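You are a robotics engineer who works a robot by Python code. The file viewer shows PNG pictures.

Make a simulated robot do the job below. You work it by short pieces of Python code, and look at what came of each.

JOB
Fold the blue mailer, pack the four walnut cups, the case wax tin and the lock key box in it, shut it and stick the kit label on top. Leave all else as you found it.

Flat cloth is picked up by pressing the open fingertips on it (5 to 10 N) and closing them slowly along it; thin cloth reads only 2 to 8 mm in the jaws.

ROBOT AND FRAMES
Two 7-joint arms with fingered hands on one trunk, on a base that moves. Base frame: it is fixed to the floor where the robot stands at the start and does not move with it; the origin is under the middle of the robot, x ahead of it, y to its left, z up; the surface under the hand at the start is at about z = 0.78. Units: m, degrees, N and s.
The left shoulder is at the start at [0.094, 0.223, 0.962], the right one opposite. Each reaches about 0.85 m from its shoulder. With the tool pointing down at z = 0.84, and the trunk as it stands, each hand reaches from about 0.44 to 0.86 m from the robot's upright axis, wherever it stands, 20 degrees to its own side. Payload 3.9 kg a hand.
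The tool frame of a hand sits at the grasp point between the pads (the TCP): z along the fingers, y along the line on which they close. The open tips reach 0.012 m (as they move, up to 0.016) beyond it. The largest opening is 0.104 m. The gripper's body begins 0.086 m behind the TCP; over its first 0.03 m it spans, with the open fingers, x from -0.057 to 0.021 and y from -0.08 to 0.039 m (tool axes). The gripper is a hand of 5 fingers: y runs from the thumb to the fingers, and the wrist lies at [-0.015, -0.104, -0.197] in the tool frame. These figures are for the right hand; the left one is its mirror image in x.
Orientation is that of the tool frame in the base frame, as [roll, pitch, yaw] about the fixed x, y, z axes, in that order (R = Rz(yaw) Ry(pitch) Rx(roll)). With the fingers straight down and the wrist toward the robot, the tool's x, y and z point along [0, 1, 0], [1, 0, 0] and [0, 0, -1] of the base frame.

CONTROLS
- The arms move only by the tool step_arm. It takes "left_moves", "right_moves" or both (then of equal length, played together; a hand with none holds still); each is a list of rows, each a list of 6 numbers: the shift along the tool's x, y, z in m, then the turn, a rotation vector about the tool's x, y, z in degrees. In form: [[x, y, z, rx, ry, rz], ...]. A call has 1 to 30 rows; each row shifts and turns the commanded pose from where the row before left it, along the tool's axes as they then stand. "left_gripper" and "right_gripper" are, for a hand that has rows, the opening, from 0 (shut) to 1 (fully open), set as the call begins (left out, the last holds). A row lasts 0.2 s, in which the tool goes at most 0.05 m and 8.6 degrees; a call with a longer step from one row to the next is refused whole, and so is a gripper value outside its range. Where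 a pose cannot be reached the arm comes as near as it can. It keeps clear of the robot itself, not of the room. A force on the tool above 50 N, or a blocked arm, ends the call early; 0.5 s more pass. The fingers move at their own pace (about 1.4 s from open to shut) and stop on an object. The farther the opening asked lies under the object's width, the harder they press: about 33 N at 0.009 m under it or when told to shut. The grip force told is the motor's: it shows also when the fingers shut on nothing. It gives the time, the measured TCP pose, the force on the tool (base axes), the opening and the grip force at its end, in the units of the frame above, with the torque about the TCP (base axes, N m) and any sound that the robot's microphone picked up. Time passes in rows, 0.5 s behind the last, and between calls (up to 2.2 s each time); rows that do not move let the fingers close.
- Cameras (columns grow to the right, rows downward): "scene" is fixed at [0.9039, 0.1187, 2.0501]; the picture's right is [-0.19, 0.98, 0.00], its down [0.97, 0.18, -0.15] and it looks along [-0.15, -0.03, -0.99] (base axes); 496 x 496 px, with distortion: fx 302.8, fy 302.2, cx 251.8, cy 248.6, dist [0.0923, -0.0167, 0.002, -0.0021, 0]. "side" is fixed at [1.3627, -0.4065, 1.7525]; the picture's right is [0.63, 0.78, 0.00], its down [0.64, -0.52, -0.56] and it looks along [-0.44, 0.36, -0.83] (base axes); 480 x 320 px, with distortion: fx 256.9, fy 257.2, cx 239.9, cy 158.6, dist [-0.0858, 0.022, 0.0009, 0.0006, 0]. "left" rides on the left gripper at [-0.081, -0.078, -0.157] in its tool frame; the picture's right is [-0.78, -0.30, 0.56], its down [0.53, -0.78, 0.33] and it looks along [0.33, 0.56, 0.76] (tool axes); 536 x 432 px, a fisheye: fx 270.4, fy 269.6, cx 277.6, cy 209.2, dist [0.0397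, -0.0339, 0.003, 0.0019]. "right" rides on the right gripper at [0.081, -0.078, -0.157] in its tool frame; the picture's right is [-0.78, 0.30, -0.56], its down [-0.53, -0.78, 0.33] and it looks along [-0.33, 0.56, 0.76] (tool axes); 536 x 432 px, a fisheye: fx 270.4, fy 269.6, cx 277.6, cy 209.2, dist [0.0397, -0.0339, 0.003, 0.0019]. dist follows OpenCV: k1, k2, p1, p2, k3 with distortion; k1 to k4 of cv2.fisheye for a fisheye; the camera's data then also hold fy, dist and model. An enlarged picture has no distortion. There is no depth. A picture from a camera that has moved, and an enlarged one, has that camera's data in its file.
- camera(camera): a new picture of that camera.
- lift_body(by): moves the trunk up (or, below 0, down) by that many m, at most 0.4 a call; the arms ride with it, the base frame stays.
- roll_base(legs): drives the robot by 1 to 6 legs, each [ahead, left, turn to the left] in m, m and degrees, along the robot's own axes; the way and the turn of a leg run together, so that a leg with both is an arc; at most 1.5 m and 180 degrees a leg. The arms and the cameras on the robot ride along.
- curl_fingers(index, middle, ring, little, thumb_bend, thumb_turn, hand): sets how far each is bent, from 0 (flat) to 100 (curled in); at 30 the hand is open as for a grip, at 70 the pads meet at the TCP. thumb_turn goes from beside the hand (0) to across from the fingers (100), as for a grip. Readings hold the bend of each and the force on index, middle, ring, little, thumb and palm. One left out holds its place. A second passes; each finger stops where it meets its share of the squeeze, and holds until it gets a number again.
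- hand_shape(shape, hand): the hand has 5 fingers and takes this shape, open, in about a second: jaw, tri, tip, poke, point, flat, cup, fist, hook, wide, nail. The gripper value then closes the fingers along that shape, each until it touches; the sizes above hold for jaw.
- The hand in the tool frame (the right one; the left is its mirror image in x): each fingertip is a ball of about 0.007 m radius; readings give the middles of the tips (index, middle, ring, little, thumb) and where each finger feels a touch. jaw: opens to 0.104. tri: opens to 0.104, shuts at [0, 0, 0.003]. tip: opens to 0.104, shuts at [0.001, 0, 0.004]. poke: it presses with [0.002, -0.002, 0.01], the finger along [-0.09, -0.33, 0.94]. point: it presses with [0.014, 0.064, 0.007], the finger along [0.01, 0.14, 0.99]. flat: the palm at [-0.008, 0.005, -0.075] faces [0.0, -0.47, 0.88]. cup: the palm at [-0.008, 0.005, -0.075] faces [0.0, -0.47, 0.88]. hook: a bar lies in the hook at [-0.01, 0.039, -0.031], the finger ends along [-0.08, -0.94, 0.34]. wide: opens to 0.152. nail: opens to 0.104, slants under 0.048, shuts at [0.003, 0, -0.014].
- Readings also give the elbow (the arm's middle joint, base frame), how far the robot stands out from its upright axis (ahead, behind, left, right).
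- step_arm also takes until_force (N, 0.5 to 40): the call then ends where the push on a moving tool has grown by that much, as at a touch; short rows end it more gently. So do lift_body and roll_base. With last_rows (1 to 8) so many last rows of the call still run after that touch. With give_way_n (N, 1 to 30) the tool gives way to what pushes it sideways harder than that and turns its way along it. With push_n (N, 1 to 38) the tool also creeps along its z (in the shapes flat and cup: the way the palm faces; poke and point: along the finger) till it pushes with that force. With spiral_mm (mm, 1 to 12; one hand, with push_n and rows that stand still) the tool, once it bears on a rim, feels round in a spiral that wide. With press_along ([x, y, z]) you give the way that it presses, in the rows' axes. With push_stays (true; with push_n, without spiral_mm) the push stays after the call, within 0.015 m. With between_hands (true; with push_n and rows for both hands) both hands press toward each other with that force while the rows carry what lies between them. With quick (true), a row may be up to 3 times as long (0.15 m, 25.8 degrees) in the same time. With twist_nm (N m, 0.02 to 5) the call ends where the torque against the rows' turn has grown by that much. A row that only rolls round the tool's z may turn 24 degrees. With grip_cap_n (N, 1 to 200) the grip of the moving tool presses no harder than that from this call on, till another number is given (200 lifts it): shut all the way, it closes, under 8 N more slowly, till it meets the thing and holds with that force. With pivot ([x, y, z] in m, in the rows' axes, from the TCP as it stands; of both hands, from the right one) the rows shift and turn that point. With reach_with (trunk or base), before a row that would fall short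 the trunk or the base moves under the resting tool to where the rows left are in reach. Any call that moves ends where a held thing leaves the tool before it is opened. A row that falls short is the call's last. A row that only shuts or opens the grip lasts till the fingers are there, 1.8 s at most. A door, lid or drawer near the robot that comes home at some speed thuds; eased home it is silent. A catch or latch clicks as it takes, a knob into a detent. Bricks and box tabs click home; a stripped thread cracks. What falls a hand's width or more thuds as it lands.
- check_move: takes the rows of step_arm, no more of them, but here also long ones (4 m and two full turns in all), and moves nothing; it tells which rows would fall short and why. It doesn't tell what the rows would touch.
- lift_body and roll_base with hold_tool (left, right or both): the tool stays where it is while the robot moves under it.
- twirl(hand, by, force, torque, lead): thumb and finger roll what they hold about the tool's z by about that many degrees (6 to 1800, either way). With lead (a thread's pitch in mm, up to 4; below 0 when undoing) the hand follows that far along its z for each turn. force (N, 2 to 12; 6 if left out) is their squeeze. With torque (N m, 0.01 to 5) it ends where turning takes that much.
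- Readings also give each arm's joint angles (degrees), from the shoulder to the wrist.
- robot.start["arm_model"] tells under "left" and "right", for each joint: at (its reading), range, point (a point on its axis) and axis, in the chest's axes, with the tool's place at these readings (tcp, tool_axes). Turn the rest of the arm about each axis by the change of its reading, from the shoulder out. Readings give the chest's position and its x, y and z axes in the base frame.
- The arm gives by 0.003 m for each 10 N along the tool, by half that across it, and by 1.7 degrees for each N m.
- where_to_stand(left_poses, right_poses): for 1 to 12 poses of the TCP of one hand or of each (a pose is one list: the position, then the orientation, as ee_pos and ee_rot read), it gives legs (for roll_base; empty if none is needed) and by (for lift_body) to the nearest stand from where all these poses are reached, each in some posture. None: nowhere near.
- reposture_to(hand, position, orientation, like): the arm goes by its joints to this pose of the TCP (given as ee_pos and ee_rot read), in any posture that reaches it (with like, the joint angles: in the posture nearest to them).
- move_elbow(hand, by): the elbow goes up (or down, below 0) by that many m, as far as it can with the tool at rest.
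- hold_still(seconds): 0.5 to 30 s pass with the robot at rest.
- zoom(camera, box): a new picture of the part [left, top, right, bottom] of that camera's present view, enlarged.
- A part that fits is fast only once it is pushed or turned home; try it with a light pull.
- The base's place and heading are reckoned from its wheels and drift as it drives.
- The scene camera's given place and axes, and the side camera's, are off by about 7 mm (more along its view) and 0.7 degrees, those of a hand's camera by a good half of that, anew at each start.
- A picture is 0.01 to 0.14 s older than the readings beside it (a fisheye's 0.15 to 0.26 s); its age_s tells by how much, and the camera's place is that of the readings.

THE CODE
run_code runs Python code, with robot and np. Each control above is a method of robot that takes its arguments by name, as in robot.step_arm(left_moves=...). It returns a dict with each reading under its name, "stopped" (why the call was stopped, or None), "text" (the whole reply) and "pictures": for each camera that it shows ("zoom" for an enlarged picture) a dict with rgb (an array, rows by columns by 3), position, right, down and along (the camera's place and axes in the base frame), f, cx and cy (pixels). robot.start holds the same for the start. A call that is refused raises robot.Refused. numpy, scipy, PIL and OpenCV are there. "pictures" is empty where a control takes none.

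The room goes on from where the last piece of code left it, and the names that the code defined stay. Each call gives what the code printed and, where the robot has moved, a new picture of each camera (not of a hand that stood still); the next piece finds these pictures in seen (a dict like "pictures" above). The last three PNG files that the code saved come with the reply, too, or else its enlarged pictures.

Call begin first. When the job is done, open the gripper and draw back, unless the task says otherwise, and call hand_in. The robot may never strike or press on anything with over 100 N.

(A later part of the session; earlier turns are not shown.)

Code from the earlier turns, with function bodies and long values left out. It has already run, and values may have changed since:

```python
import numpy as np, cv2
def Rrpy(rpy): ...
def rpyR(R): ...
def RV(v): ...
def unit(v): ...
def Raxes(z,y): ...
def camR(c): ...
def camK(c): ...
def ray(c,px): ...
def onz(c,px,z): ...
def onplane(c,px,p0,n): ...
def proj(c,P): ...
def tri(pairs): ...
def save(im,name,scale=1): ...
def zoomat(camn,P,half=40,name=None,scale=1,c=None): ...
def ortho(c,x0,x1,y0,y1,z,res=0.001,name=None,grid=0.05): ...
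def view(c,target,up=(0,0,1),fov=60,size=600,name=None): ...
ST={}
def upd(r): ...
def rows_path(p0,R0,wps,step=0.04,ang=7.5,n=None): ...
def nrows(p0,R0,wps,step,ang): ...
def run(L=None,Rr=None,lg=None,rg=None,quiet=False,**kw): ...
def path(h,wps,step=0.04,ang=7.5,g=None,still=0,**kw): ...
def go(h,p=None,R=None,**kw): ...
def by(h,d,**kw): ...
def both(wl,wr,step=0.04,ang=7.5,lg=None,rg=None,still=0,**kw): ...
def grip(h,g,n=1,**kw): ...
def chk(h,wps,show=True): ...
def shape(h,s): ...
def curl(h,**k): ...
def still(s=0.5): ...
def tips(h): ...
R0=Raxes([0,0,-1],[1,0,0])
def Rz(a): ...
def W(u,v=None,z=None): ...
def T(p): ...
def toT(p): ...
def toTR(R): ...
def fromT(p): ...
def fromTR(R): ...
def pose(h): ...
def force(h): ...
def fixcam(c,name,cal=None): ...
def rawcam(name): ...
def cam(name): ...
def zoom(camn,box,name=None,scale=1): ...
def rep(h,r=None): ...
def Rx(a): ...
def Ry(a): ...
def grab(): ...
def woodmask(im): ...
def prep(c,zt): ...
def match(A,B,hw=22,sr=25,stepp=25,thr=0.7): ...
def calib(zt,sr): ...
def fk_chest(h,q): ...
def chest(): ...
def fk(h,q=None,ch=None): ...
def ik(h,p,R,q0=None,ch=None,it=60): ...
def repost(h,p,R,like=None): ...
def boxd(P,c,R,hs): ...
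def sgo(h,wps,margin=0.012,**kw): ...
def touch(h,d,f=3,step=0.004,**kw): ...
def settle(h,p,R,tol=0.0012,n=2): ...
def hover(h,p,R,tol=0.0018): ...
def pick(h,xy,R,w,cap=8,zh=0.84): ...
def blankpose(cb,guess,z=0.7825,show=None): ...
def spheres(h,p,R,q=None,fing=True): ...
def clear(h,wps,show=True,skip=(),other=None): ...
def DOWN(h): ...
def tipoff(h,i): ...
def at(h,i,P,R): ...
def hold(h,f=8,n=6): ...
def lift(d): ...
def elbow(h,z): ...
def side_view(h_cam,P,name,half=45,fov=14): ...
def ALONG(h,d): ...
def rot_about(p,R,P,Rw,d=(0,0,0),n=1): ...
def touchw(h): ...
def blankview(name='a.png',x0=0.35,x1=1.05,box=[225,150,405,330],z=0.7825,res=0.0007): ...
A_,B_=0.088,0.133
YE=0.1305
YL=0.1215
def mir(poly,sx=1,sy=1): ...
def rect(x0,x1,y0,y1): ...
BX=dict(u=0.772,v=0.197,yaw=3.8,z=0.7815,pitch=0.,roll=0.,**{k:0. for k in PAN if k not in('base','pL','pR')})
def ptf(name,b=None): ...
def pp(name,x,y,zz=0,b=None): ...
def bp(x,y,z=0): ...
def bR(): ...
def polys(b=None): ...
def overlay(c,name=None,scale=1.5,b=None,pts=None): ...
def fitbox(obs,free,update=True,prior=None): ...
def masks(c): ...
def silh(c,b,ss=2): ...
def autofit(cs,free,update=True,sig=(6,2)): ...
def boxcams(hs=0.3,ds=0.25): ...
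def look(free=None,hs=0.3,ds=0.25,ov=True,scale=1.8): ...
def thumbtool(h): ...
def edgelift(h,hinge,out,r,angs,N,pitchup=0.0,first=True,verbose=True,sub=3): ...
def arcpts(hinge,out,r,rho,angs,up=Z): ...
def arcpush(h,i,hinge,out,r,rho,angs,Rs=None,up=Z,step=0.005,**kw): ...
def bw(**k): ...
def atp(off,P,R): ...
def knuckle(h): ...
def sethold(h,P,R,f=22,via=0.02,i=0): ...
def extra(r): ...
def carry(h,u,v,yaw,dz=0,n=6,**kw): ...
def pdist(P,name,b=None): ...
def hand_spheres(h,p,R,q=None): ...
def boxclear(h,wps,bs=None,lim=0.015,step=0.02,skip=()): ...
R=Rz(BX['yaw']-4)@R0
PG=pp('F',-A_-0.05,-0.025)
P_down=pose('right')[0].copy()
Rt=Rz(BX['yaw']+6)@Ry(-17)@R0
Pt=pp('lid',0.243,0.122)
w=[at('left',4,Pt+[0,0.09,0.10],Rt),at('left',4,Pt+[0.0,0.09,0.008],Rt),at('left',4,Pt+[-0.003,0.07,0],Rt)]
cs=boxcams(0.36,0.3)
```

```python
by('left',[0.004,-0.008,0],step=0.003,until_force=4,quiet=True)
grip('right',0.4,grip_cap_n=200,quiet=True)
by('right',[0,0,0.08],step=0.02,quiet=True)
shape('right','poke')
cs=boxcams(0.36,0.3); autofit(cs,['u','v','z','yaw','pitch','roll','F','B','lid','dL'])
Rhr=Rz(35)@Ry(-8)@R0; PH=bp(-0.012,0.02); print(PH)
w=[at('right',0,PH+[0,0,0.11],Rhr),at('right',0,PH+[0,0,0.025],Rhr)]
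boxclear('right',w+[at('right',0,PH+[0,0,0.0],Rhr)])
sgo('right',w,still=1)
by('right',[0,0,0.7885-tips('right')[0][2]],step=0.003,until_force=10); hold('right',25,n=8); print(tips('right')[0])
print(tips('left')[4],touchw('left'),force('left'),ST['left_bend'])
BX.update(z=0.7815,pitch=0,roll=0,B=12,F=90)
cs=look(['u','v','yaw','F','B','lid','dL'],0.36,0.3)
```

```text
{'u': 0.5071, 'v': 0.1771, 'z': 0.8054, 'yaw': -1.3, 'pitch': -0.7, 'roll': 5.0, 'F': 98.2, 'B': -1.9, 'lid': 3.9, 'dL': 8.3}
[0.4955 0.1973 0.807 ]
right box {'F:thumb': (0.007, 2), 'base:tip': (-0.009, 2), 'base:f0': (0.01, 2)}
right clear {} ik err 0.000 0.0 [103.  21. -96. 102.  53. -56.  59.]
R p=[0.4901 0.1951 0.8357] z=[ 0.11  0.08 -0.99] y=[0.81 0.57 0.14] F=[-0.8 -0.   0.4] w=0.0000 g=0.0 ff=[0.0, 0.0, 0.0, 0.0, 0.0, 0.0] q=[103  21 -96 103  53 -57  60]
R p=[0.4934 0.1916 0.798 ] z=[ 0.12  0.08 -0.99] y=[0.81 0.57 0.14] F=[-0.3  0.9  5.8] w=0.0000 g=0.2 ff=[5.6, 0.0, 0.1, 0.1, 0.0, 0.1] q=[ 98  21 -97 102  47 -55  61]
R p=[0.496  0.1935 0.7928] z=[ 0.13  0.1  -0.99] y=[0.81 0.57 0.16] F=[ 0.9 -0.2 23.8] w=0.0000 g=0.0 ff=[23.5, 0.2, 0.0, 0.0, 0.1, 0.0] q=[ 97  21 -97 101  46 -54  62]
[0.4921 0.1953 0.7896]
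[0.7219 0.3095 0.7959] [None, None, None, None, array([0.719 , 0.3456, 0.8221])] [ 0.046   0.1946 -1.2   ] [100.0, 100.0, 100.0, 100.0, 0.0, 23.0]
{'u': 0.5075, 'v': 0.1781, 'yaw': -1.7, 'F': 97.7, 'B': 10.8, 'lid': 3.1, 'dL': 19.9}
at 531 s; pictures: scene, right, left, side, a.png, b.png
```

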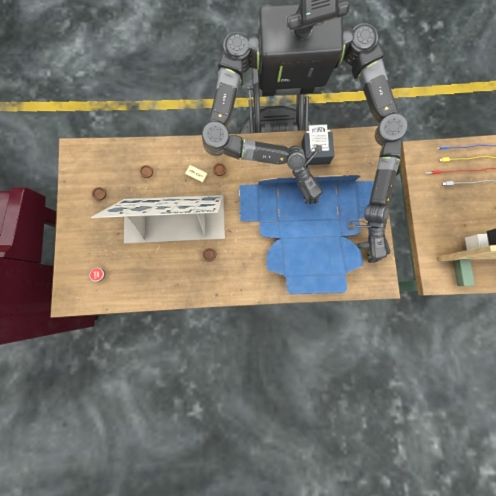

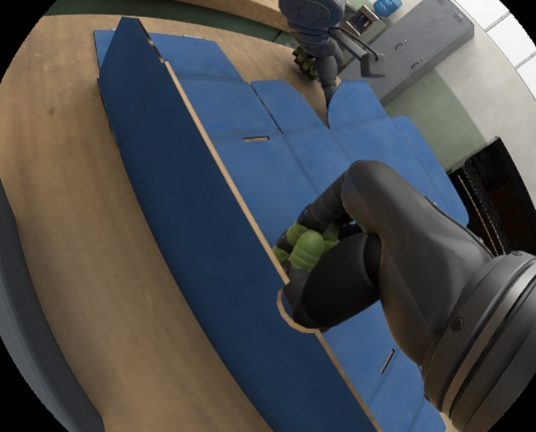

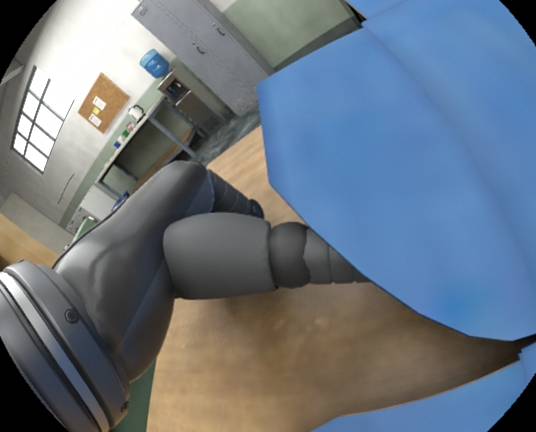

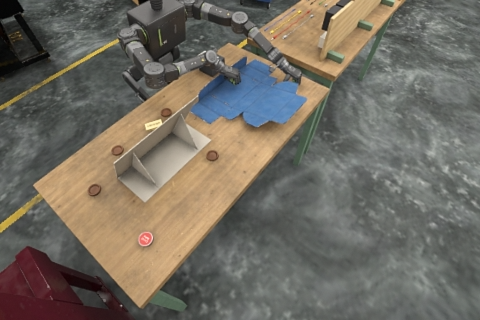

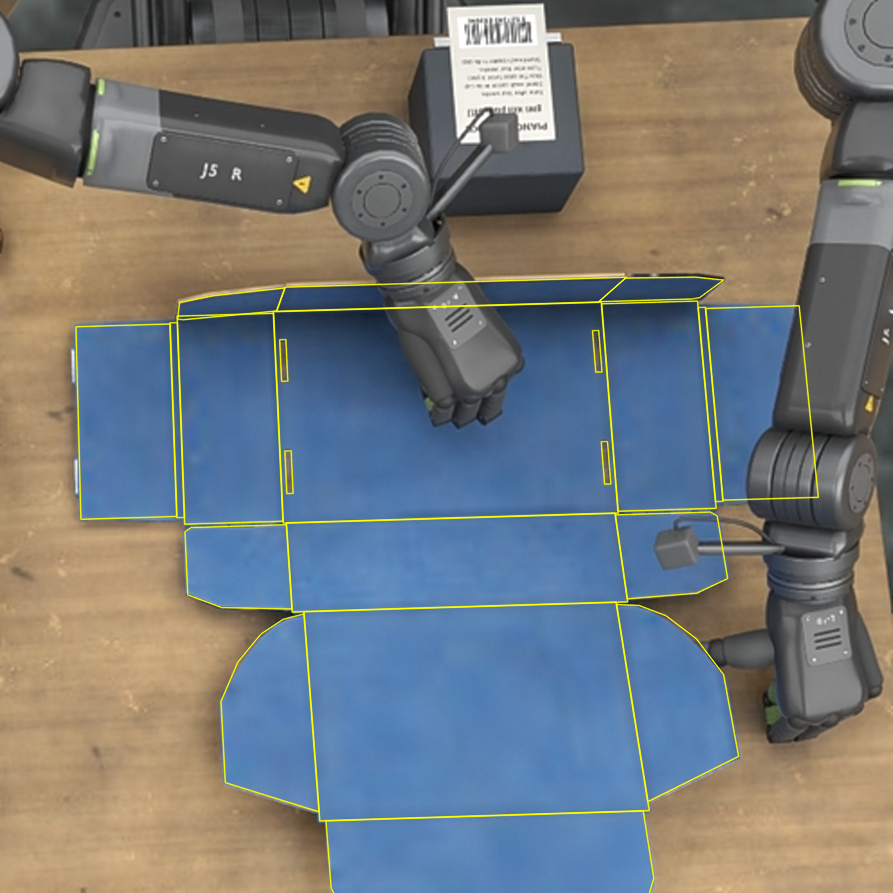

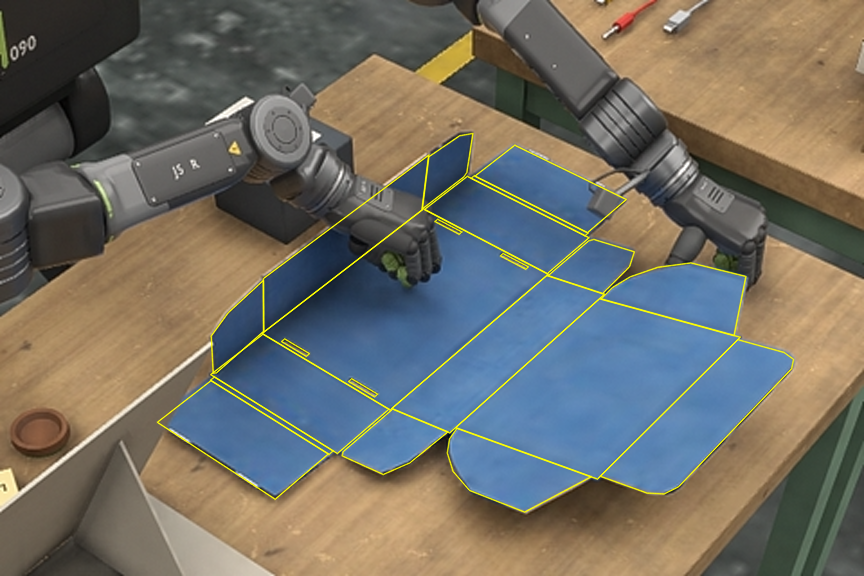

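```python
def backarc(ths,rs,Ys,pitch,roll,yaw,lead=0.0):
    w=[];bs=[]
    for th,r,Y,pi,ro,ya in zip(ths,rs,Ys,pitch,roll,yaw):
        P=arcpts(bp(A_,Y),bR()@[1,0,0],r,0.009,[th+lead])[0]
        w.append(at('left',4,P,bR()@Rz(ya)@Ry(pi)@Rx(ro)@R0)); bs.append(bw(B=th,lid=6,dL=15))
    return w,bs
ths=np.arange(20,121,5.)
I=lambda xs,ys: np.interp(ths,xs,ys)
w,bs=backarc(ths,I([20,45,70],[0.122,0.105,0.09]),I([20,40],[0.13,0.114]),I([20,60,90,120],[-17,-17,-25,-45]),I([20,45],[-5,-18]),I([20,60],[10,4]))
clear('left',w); boxclear('left',w,bs,lim=0.012)
for th in (100,110,115,120,125):
    print(th,end=' '); boxclear('right',[pose('right')],bw(B=th,lid=8),lim=0.04,skip=('base','F'))
```

```text
left clear {'nb': (0.037, 'fore'), 'table': (0.012, 'thumb')} ik err 0.000 0.0 [ 63.  51. -61.  93.  -9. -25.  90.]
left box {'lid:tip': (0.001, 10), 'dL:tip': (0.004, 20), 'dL:thumb': (0.0, 0), 'lid:thumb': (0.008, 4), 'B:tip': (0.007, 10), 'B:thumb': (0.009, 12), 'eBL:thumb': (0.01, 10), 'dL:cam': (-0.0, 20)}
100 right box {'lid:palm': (0.033, 0), 'lid:f2': (0.037, 0), 'lid:f3': (0.033, 0)}
110 right box {'B:palm': (0.038, 0), 'B:f2': (0.033, 0), 'B:f3': (0.032, 0), 'lid:palm': (0.011, 0), 'lid:wrist': (0.036, 0), 'lid:f0': (0.038, 0), 'lid:f1': (0.026, 0), 'lid:f2': (0.018, 0), 'lid:f3': (0.013, 0), 'tuck:wrist': (0.035, 0)}
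115 right box {'B:palm': (0.034, 0), 'B:f0': (0.036, 0), 'B:f1': (0.034, 0), 'B:f2': (0.027, 0), 'B:f3': (0.026, 0), 'lid:palm': (0.0, 0), 'lid:neck': (0.028, 0), 'lid:wrist': (0.015, 0), 'lid:tip': (0.039, 0), 'lid:fore': (0.025, 0), 'lid:f0': (0.027, 0), 'lid:f1': (0.016, 0), 'lid:f2': (0.008, 0), 'lid:f3': (0.003, 0), 'tuck:neck': (0.034, 0), 'tuck:wrist': (0.012, 0), 'tuck:fore': (0.022, 0), 'dR:wrist': (0.028, 0), 'dR:fore': (0.035, 0)}
120 right box {'B:palm': (0.032, 0), 'B:f0': (0.03, 0), 'B:f1': (0.028, 0), 'B:f2': (0.021, 0), 'B:f3': (0.019, 0), 'lid:palm': (-0.011, 0), 'lid:neck': (0.011, 0), 'lid:wrist': (-0.005, 0), 'lid:tip': (0.03, 0), 'lid:fore': (0.005, 0), 'lid:f0': (0.016, 0), 'lid:f1': (0.006, 0), 'lid:f2': (-0.002, 0), 'lid:f3': (-0.007, 0), 'tuck:neck': (0.013, 0), 'tuck:wrist': (-0.011, 0), 'tuck:fore': (-0.001, 0), 'dR:neck': (0.036, 0), 'dR:wrist': (0.012, 0), 'dR:fore': (0.017, 0)}
125 right box {'B:palm': (0.03, 0), 'B:tip': (0.039, 0), 'B:f0': (0.023, 0), 'B:f1': (0.023, 0), 'B:f2': (0.016, 0), 'B:f3': (0.014, 0), 'lid:palm': (-0.02, 0), 'lid:neck': (-0.008, 0), 'lid:wrist': (-0.023, 0), 'lid:tip': (0.02, 0), 'lid:fore': (-0.013, 0), 'lid:thumb': (0.037, 0), 'lid:f0': (0.005, 0), 'lid:f1': (-0.005, 0), 'lid:f2': (-0.012, 0), 'lid:f3': (-0.007, 0), 'tuck:neck': (-0.011, 0), 'tuck:wrist': (-0.035, 0), 'tuck:fore': (-0.025, 0), 'dR:neck': (0.024, 0), 'dR:wrist': (0.0, 0), 'dR:fore': (0.003, 0)}
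at 531 s; pictures: none, as the robot has not moved
```

```python
ths=np.arange(20,116,5.)
w,bs=backarc(ths,I([20,45,70],[0.122,0.105,0.09]),I([20,40],[0.13,0.114]),I([20,60,90,115],[-17,-17,-28,-47]),I([20,45],[-5,-18]),I([20,60],[10,4]))
path('left',w[:10],step=0.008,ang=4,until_force=8,still=2); print(tips('left')[4],touchw('left'),ST['left_bend'],toT(ST['left_elbow']))
BX.update(B=62,lid=5,dL=10)
def boxcams(hs=0.3,ds=0.25,P=None):
    P=bp(0.04,0,0.06) if P is None else P; out=[]
    for n,h in(('scene',hs),('side',ds)):
        c=fixcam(robot.start['pictures'][n],n); u,v=proj(c,P); k=c['f']*h/np.linalg.norm(P-c['position']); asp=1.5 if n=='side' else 1
        out.append(zoom(n,[u-k*asp,max(0,v-k),u+k*asp,v+k]))
    return out
cs=look(['u','v','yaw','B','lid','dL'],0.33,0.3)
```

```text
L p=[0.7193 0.3664 0.8047] z=[ 0.32 -0.3  -0.9 ] y=[0.95 0.04 0.32] F=[3.8 0.2 0. ] w=0.0874 g=1.5 ff=[0.0, 0.0, 0.0, 0.0, 3.2, 0.1] q=[ 94  38 -96  63  66 -23  49]
[0.6505 0.2881 0.8683] [None, None, None, None, array([0.6408, 0.3075, 0.876 ])] [100.0, 100.0, 100.0, 100.0, 3.0, 22.0] [0.2791 0.5426 1.0034]
{'u': 0.5073, 'v': 0.1783, 'yaw': -1.7, 'B': 65.6, 'lid': 3.3, 'dL': 12.5}
at 536 s; pictures: scene, left, side, a.png, b.png
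```

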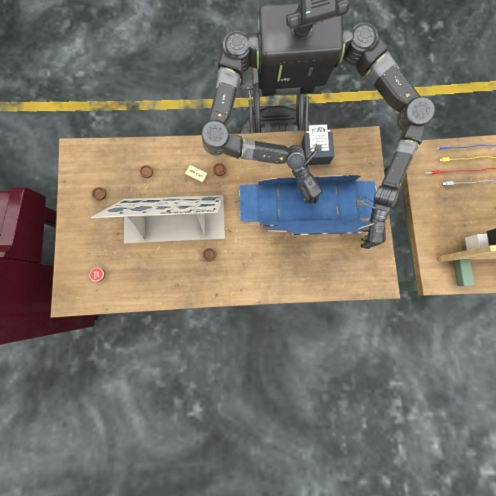

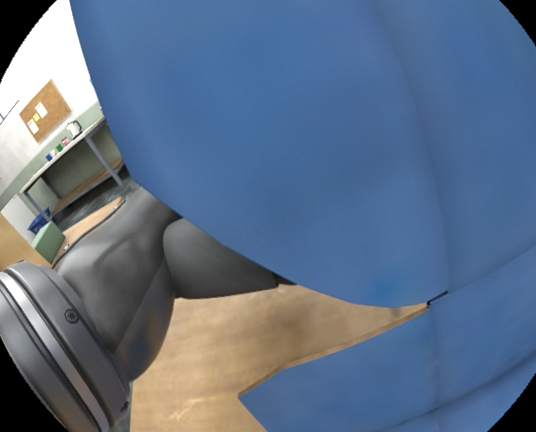

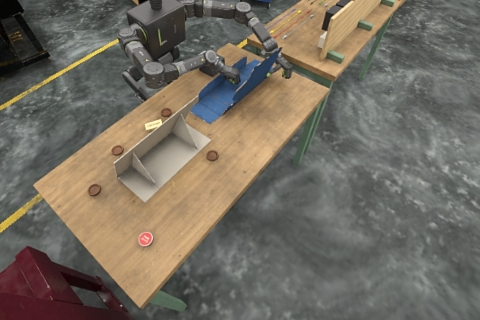

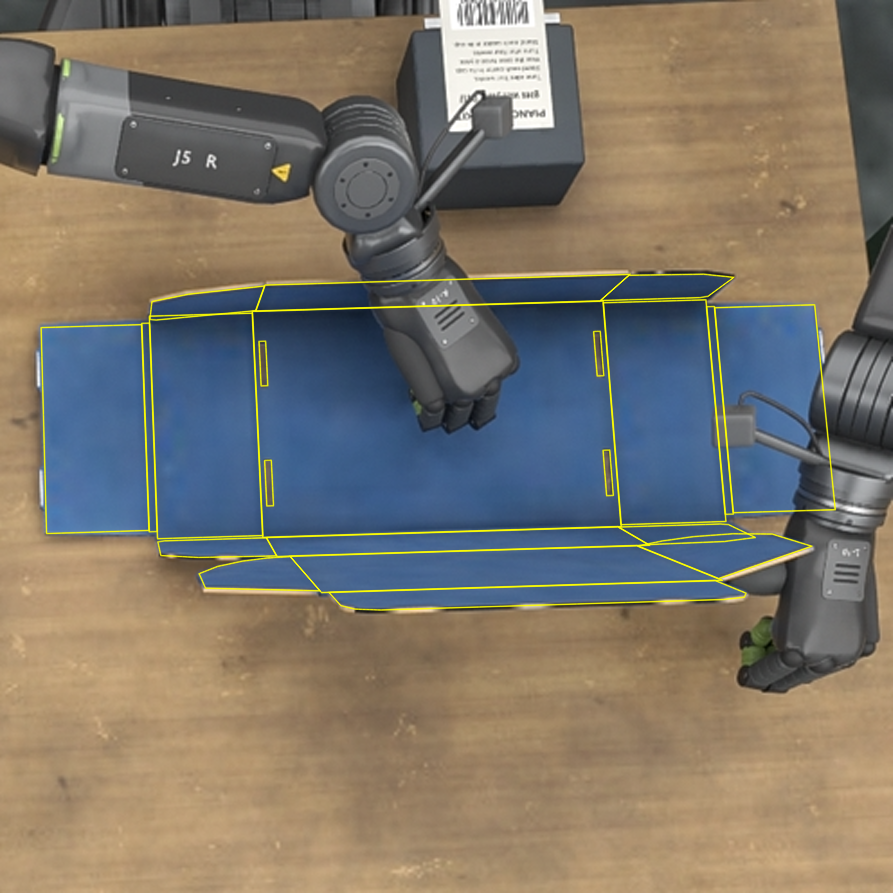

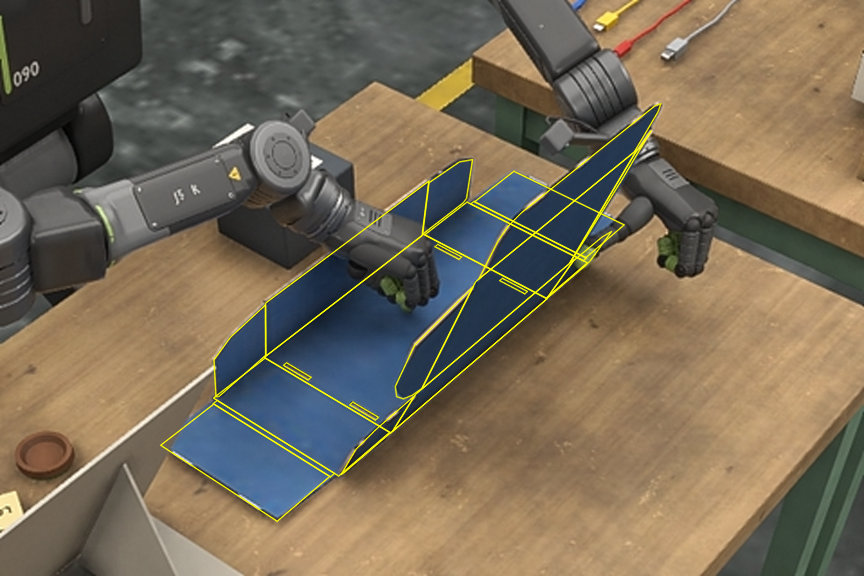

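```python
path('left',w[10:15],step=0.008,ang=3,until_force=6); print(toT(ST['left_elbow']))
path('left',w[15:],step=0.008,ang=3,until_force=6,still=2); print(tips('left')[4],touchw('left'),ST['left_bend'],toT(ST['left_elbow']),force('right'),ST['right_finger forces'])
BX.update(B=112,lid=5,dL=10)
cs=look(['u','v','yaw','B','lid','dL'],0.33,0.3)
for i in range(4):
    still(4); print(ST['t'],force('left'),ST['left_finger forces'][4],ST['right_finger forces'])
```

```text
L p=[0.6905 0.3665 0.8216] z=[ 0.46 -0.29 -0.84] y=[0.88 0.04 0.47] F=[2.6 1.9 0.1] w=0.0874 g=1.3 ff=[0.0, 0.0, 0.0, 0.0, 3.0, 0.0] q=[ 86  46 -85  79  32 -24  71]
[0.2465 0.5783 0.9752]
L p=[0.6617 0.3699 0.849 ] z=[ 0.71 -0.28 -0.65] y=[0.68 0.02 0.73] F=[2.2 1.2 0.8] w=0.0875 g=0.3 ff=[0.1, 0.1, 0.1, 0.0, 2.4, 0.0] q=[ 60  49 -56  91 -10 -23  88]
[0.57   0.2906 0.8695] [None, None, None, None, array([0.56  , 0.3113, 0.8675])] [100.0, 100.0, 100.0, 100.0, 2.0, 23.0] [0.1934 0.5939 0.8951] [-7.154  -7.6597 25.5   ] [25.5, 0.1, 0.0, 0.1, 0.0, 0.0]
{'u': 0.5075, 'v': 0.1789, 'yaw': -1.7, 'B': 116.6, 'lid': 1.2, 'dL': 6.7}
544.5 [0.8936 0.3025 0.9   ] 1.5 [22.4, 0.1, 0.1, 0.0, 0.0, 0.1]
548.5 [1.6668 0.5308 0.3   ] 1.5 [25.5, 0.1, 0.0, 0.1, 0.0, 0.1]
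552.5 [ 1.0988 -0.568   0.8   ] 1.1 [24.0, 0.1, 0.0, 0.1, 0.0, 0.0]
556.5 [0.9679 0.1822 1.3   ] 1.3 [24.7, 0.0, 0.1, 0.0, 0.0, 0.1]
at 557 s; pictures: scene, right, left, side, a.png, b.png
```

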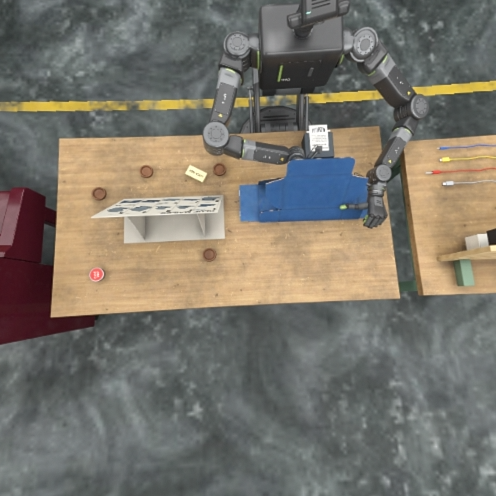

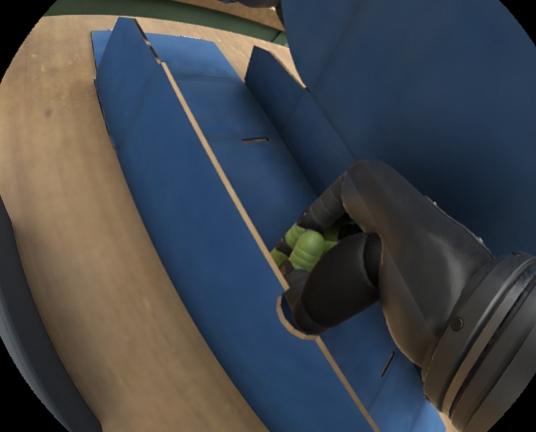

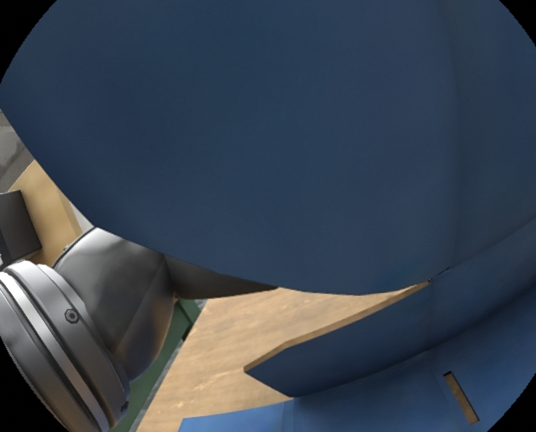

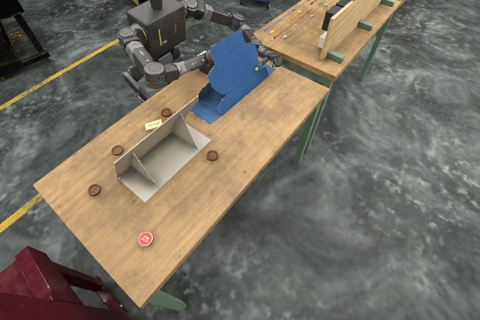

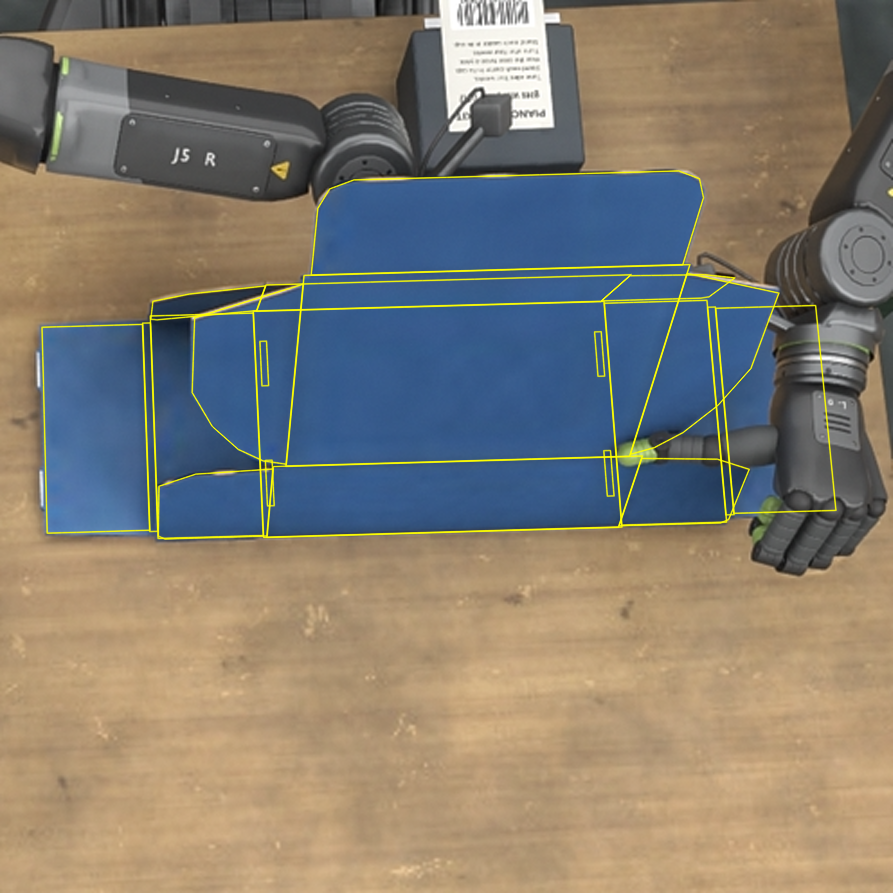

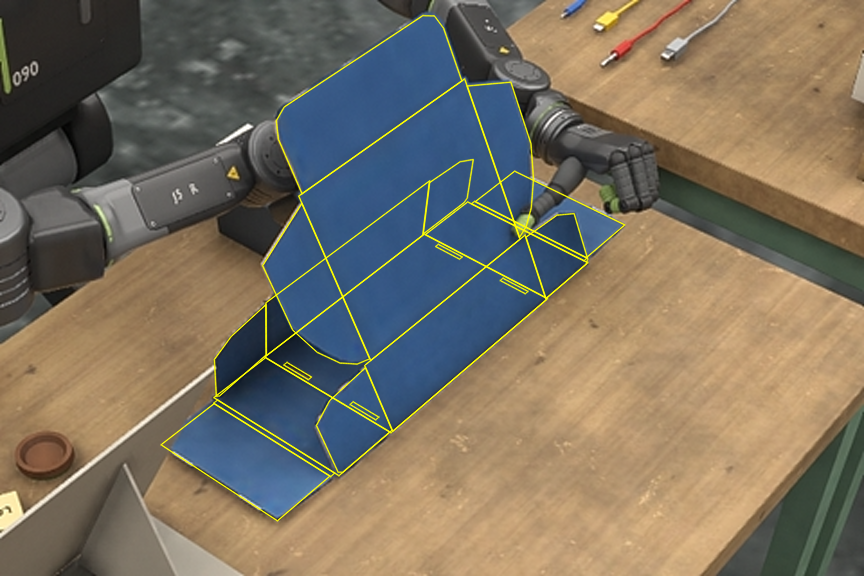

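```python
path('left',w[11:19][::-1],step=0.008,ang=3,still=2); print(toT(ST['left_elbow']))
BX.update(B=95,lid=1,dL=5)
cs=look(['u','v','yaw','B','lid','dL','F'],0.33,0.3)
```

```text
L p=[0.709  0.3671 0.8062] z=[ 0.38 -0.29 -0.88] y=[0.92 0.03 0.38] F=[ 0.3 -0.4 -0.4] w=0.0873 g=0.1 ff=[0.0, 0.0, 0.0, 0.0, 0.0, 0.0] q=[ 92  42 -94  70  50 -22  61]
[0.2695 0.5603 0.9963]
{'u': 0.507, 'v': 0.1781, 'yaw': -1.6, 'B': 87.7, 'lid': 4.5, 'dL': 6.9, 'F': 98.4}
at 560 s; pictures: scene, left, side, a.png, b.png
```

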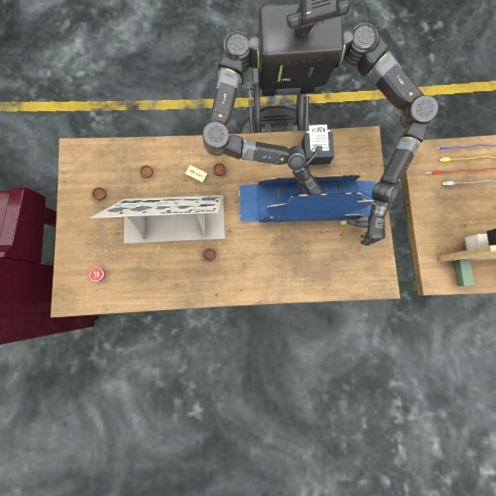

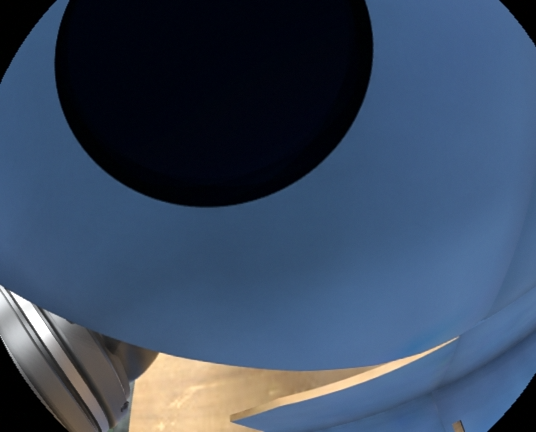

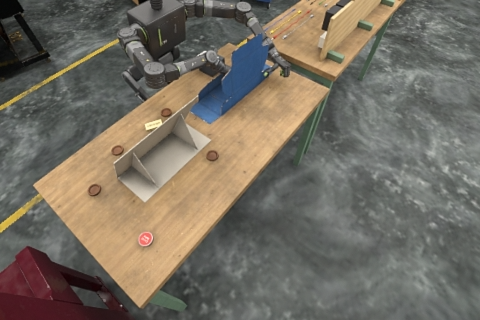

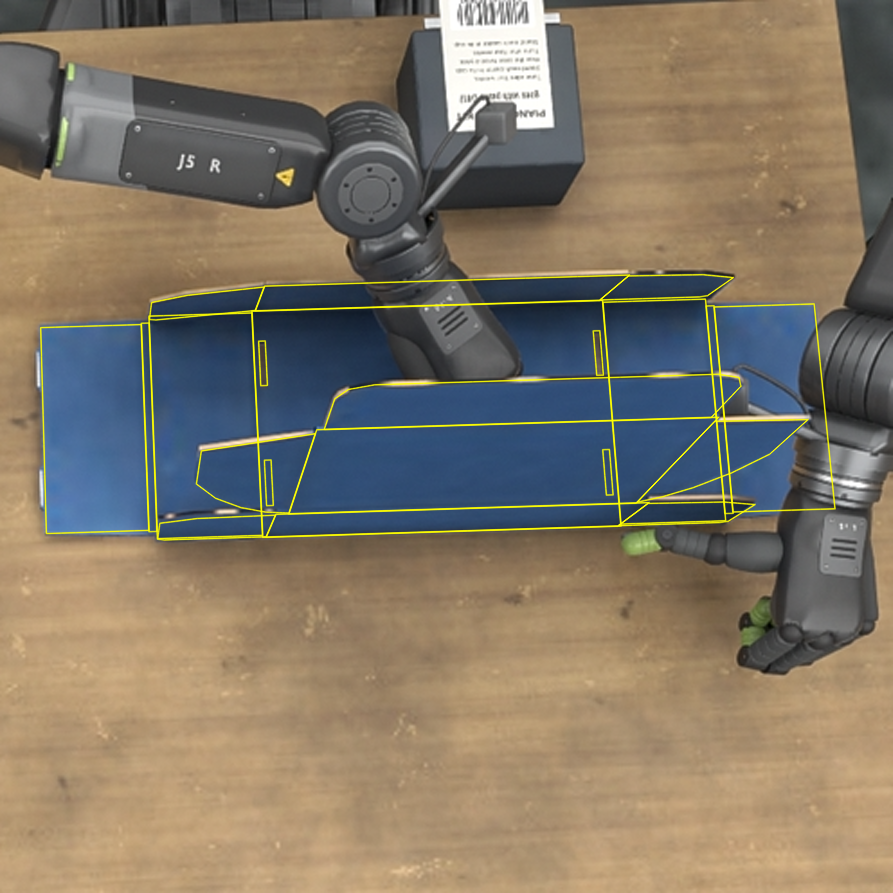

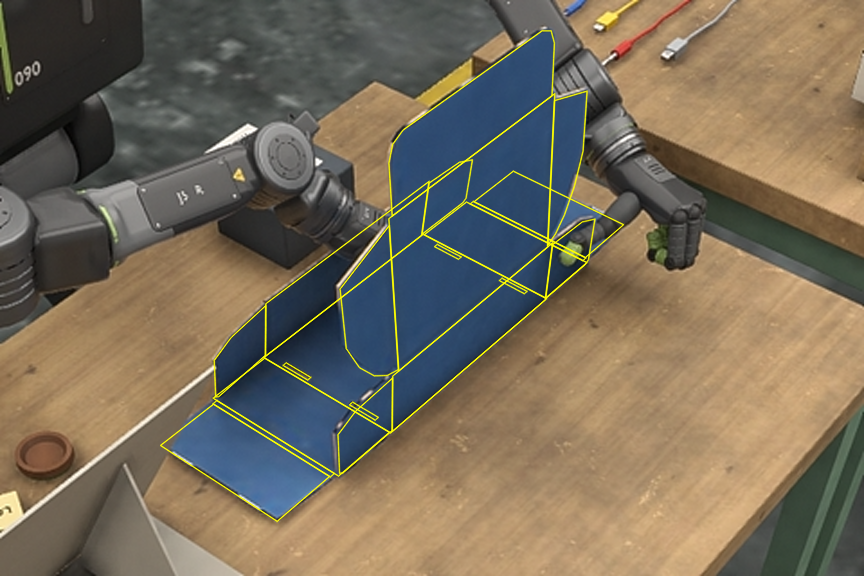

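```python
p,R=pose('left')
w=[(p+[-0.008,0.02,0.01],R),(p+[-0.008,0.115,0.03],R),(p+[-0.10,0.12,0.08],Rz(-5)@Ry(-12)@R0)]
boxclear('left',w,bw(B=94)); sgo('left',w,step=0.015,still=2)
BX.update(B=95,lid=3,dL=5)
cs=look(['u','v','yaw','B','lid','dL','F'],0.33,0.3)
```

```text
left box {'dL:cam': (-0.013, 0)}
left clear {} ik err 0.000 0.0 [ 116.   60. -108.   88.   73.  -41.   33.]
L p=[0.6081 0.4879 0.8868] z=[ 0.21 -0.02 -0.98] y=[ 0.97 -0.08  0.21] F=[-0.4 -0.3  0. ] w=0.0873 g=0.0 ff=[0.0, 0.0, 0.1, 0.0, 0.0, 0.0] q=[ 114   60 -106   89   71  -43   34]
{'u': 0.5072, 'v': 0.1781, 'yaw': -1.6, 'B': 85.5, 'lid': 7.5, 'dL': 9.6, 'F': 98.2}
at 564 s; pictures: scene, left, side, a.png, b.png
```

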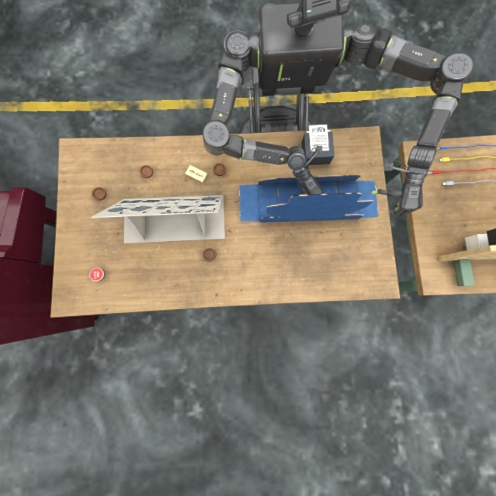

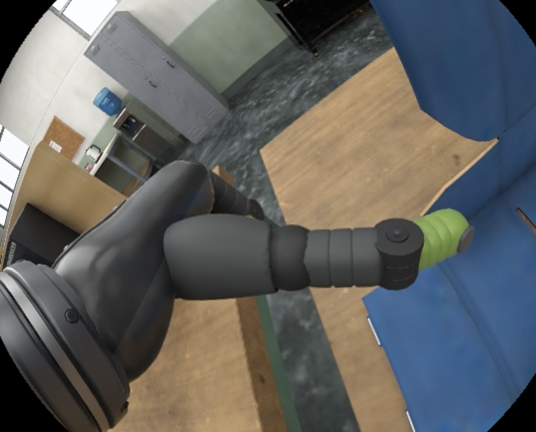

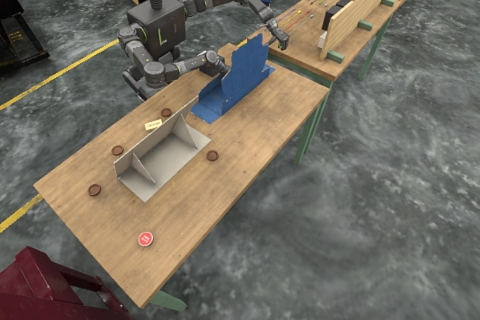

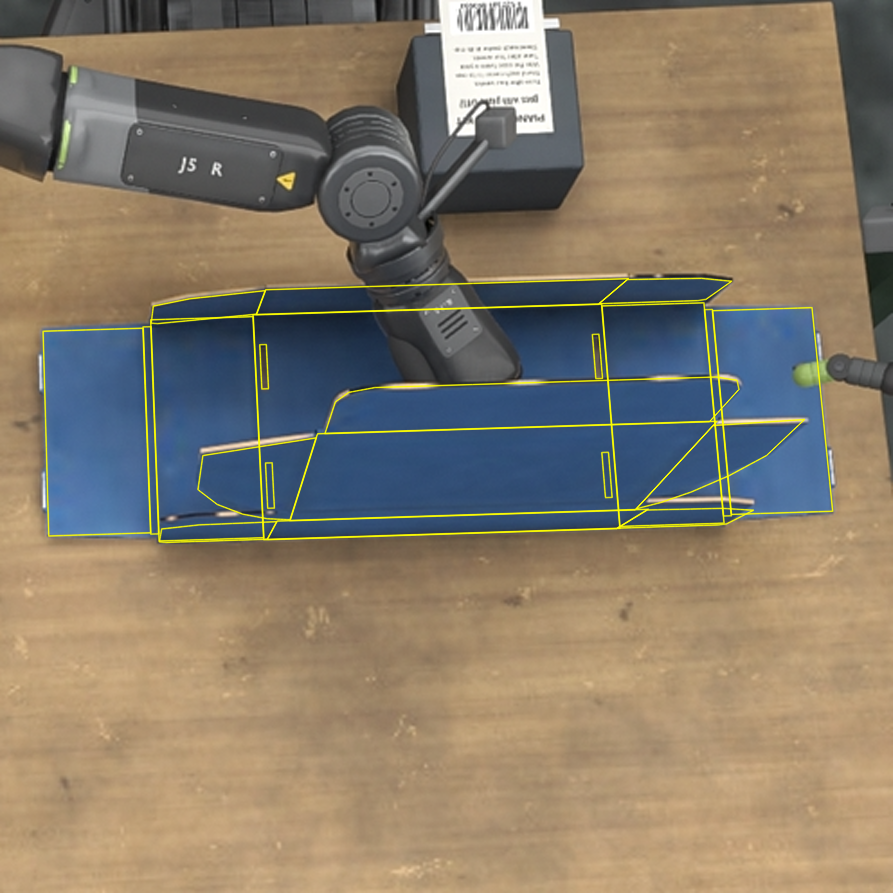

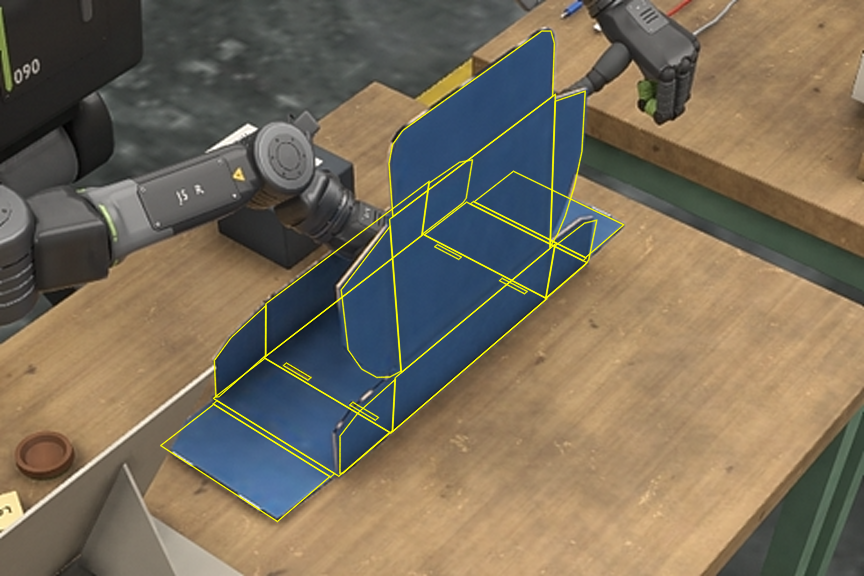

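```python
def px(p,s=1.8): return (np.array(p,float)+0.5)/s-0.5
fitbox([(cs[0],px((162,519)),'eBR',0.147,-0.211),(cs[0],px((753,501)),'eBL',0.147,0.211),(cs[0],px((806,419)),'dL',0.302,0.1895),(cs[0],px((200,451)),'dR',0.302,-0.1895),(cs[0],px((316,435)),'lid',0.334,-YL),
        (cs[1],px((334,432)),'eBR',0.147,-0.211),(cs[1],px((338,289)),'dR',0.302,-0.1895),(cs[1],px((586,91)),'dL',0.302,0.1895),(cs[1],px((554,96)),'lid',0.334,YL)],['B','lid','dL'])
def earpath(h,name,angs,s=0.048,hgt=0.045,pitch=-12,roll=-8,yaw=0,lead=0.009):
    sy=1 if name[2]=='L' else -1; sx=-1 if name[1]=='F' else 1; w=[]; bs=[]
    for a in angs:
        b=bw(**{name:a}); P=pp(name,sx*(A_+hgt),sy*(YE+s),-lead,b)
        w.append(at(h,4,P,bR()@Rz(sy*yaw)@Ry(pitch)@Rx(sy*roll)@R0)); bs.append(b)
    return w,bs
angs=np.arange(-15,118,6.)
wF,bsF=earpath('left','eFL',angs)
pre=[(wF[0][0]+[0.02,0.07,0.07],wF[0][1]),(wF[0][0]+[0,0.05,0.01],wF[0][1])]
clear('left',pre+wF); boxclear('left',pre+wF,[BX,BX]+[bw(eFL=max(0,b['eFL'])) for b in bsF],lim=0.012)
```

```text
{'B': 92.2, 'lid': -2.2, 'dL': 7.3} res mm [0.8 0.8 0.7 1.6 1.3 0.2 1.3 1.  2.4]
left clear {'nb': (0.042, 'tip'), 'table': (0.022, 'thumb')} ik err 0.000 0.0 [  98.   59. -107.  106.   36.  -40.   77.]
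left box {'eFL:thumb': (-0.002, 5), 'eFL:tip': (-0.0, 24), 'iL:f1': (0.006, 23), 'iL:f2': (0.006, 23), 'iL:f0': (0.007, 20), 'sL:f0': (0.007, 22), 'sL:f1': (0.007, 24)}
at 564 s; pictures: none, as the robot has not moved
```

```python
BX['F']=97
wF,bsF=earpath('left','eFL',angs,hgt=0.05)
wF=[(p+[0,0,max(0,0.05-(p+R@tipoff('left',4))[2]+0.7815)],R) for p,R in wF]
pre=[(wF[0][0]+[0.02,0.07,0.07],wF[0][1]),(wF[0][0]+[0,0.05,0.01],wF[0][1])]
sgo('left',pre+wF[:1],step=0.02,quiet=True)
path('left',wF[1:],step=0.006,until_force=5,still=2); print(tips('left')[4],touchw('left'),toT(ST['left_elbow']))
BX.update(eFL=114,F=91); cs=look(None,0.28,0.25)
still(4)
path('left',wF[13:-1][::-1],step=0.008,still=1,quiet=True)
by('left',[0,0.05,0.01],step=0.01)
BX.update(eFL=85); c=boxcams(0.28,0.25); overlay(c[0],'c.png',1.8); cs=c
```

```text
left clear {'nb': (0.044, 'tip'), 'table': (0.036, 'thumb')} ik err 0.000 0.0 [ 102.   76. -110.  118.   38.  -38.   70.]
   STOPPED: stopped in row 9 (left hand): the force on the tool changed by as much as was asked; the commanded pose now lies on the row's line, as far along as the tool got
L p=[0.5079 0.4443 0.7775] z=[ 0.21 -0.15 -0.97] y=[ 0.98 -0.04  0.22] F=[-3.   0.5  0.5] w=0.0878 g=0.6 ff=[0.0, 0.1, 0.0, 0.0, 2.0, 0.1] q=[ 100   72 -108  111   41  -34   67]
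[0.4365 0.36   0.8319] [None, None, None, None, array([0.443 , 0.3588, 0.8314])] [0.1301 0.6658 1.0346]
L p=[0.5376 0.475  0.7852] z=[ 0.2  -0.14 -0.97] y=[ 0.98 -0.02  0.2 ] F=[0.6 0.2 0. ] w=0.0877 g=0.0 ff=[0.0, 0.1, 0.0, 0.0, 0.1, 0.0] q=[ 103   70 -108  102   53  -31   55]
at 580 s; pictures: scene, right, left, side, a.png, b.png, c.png
```

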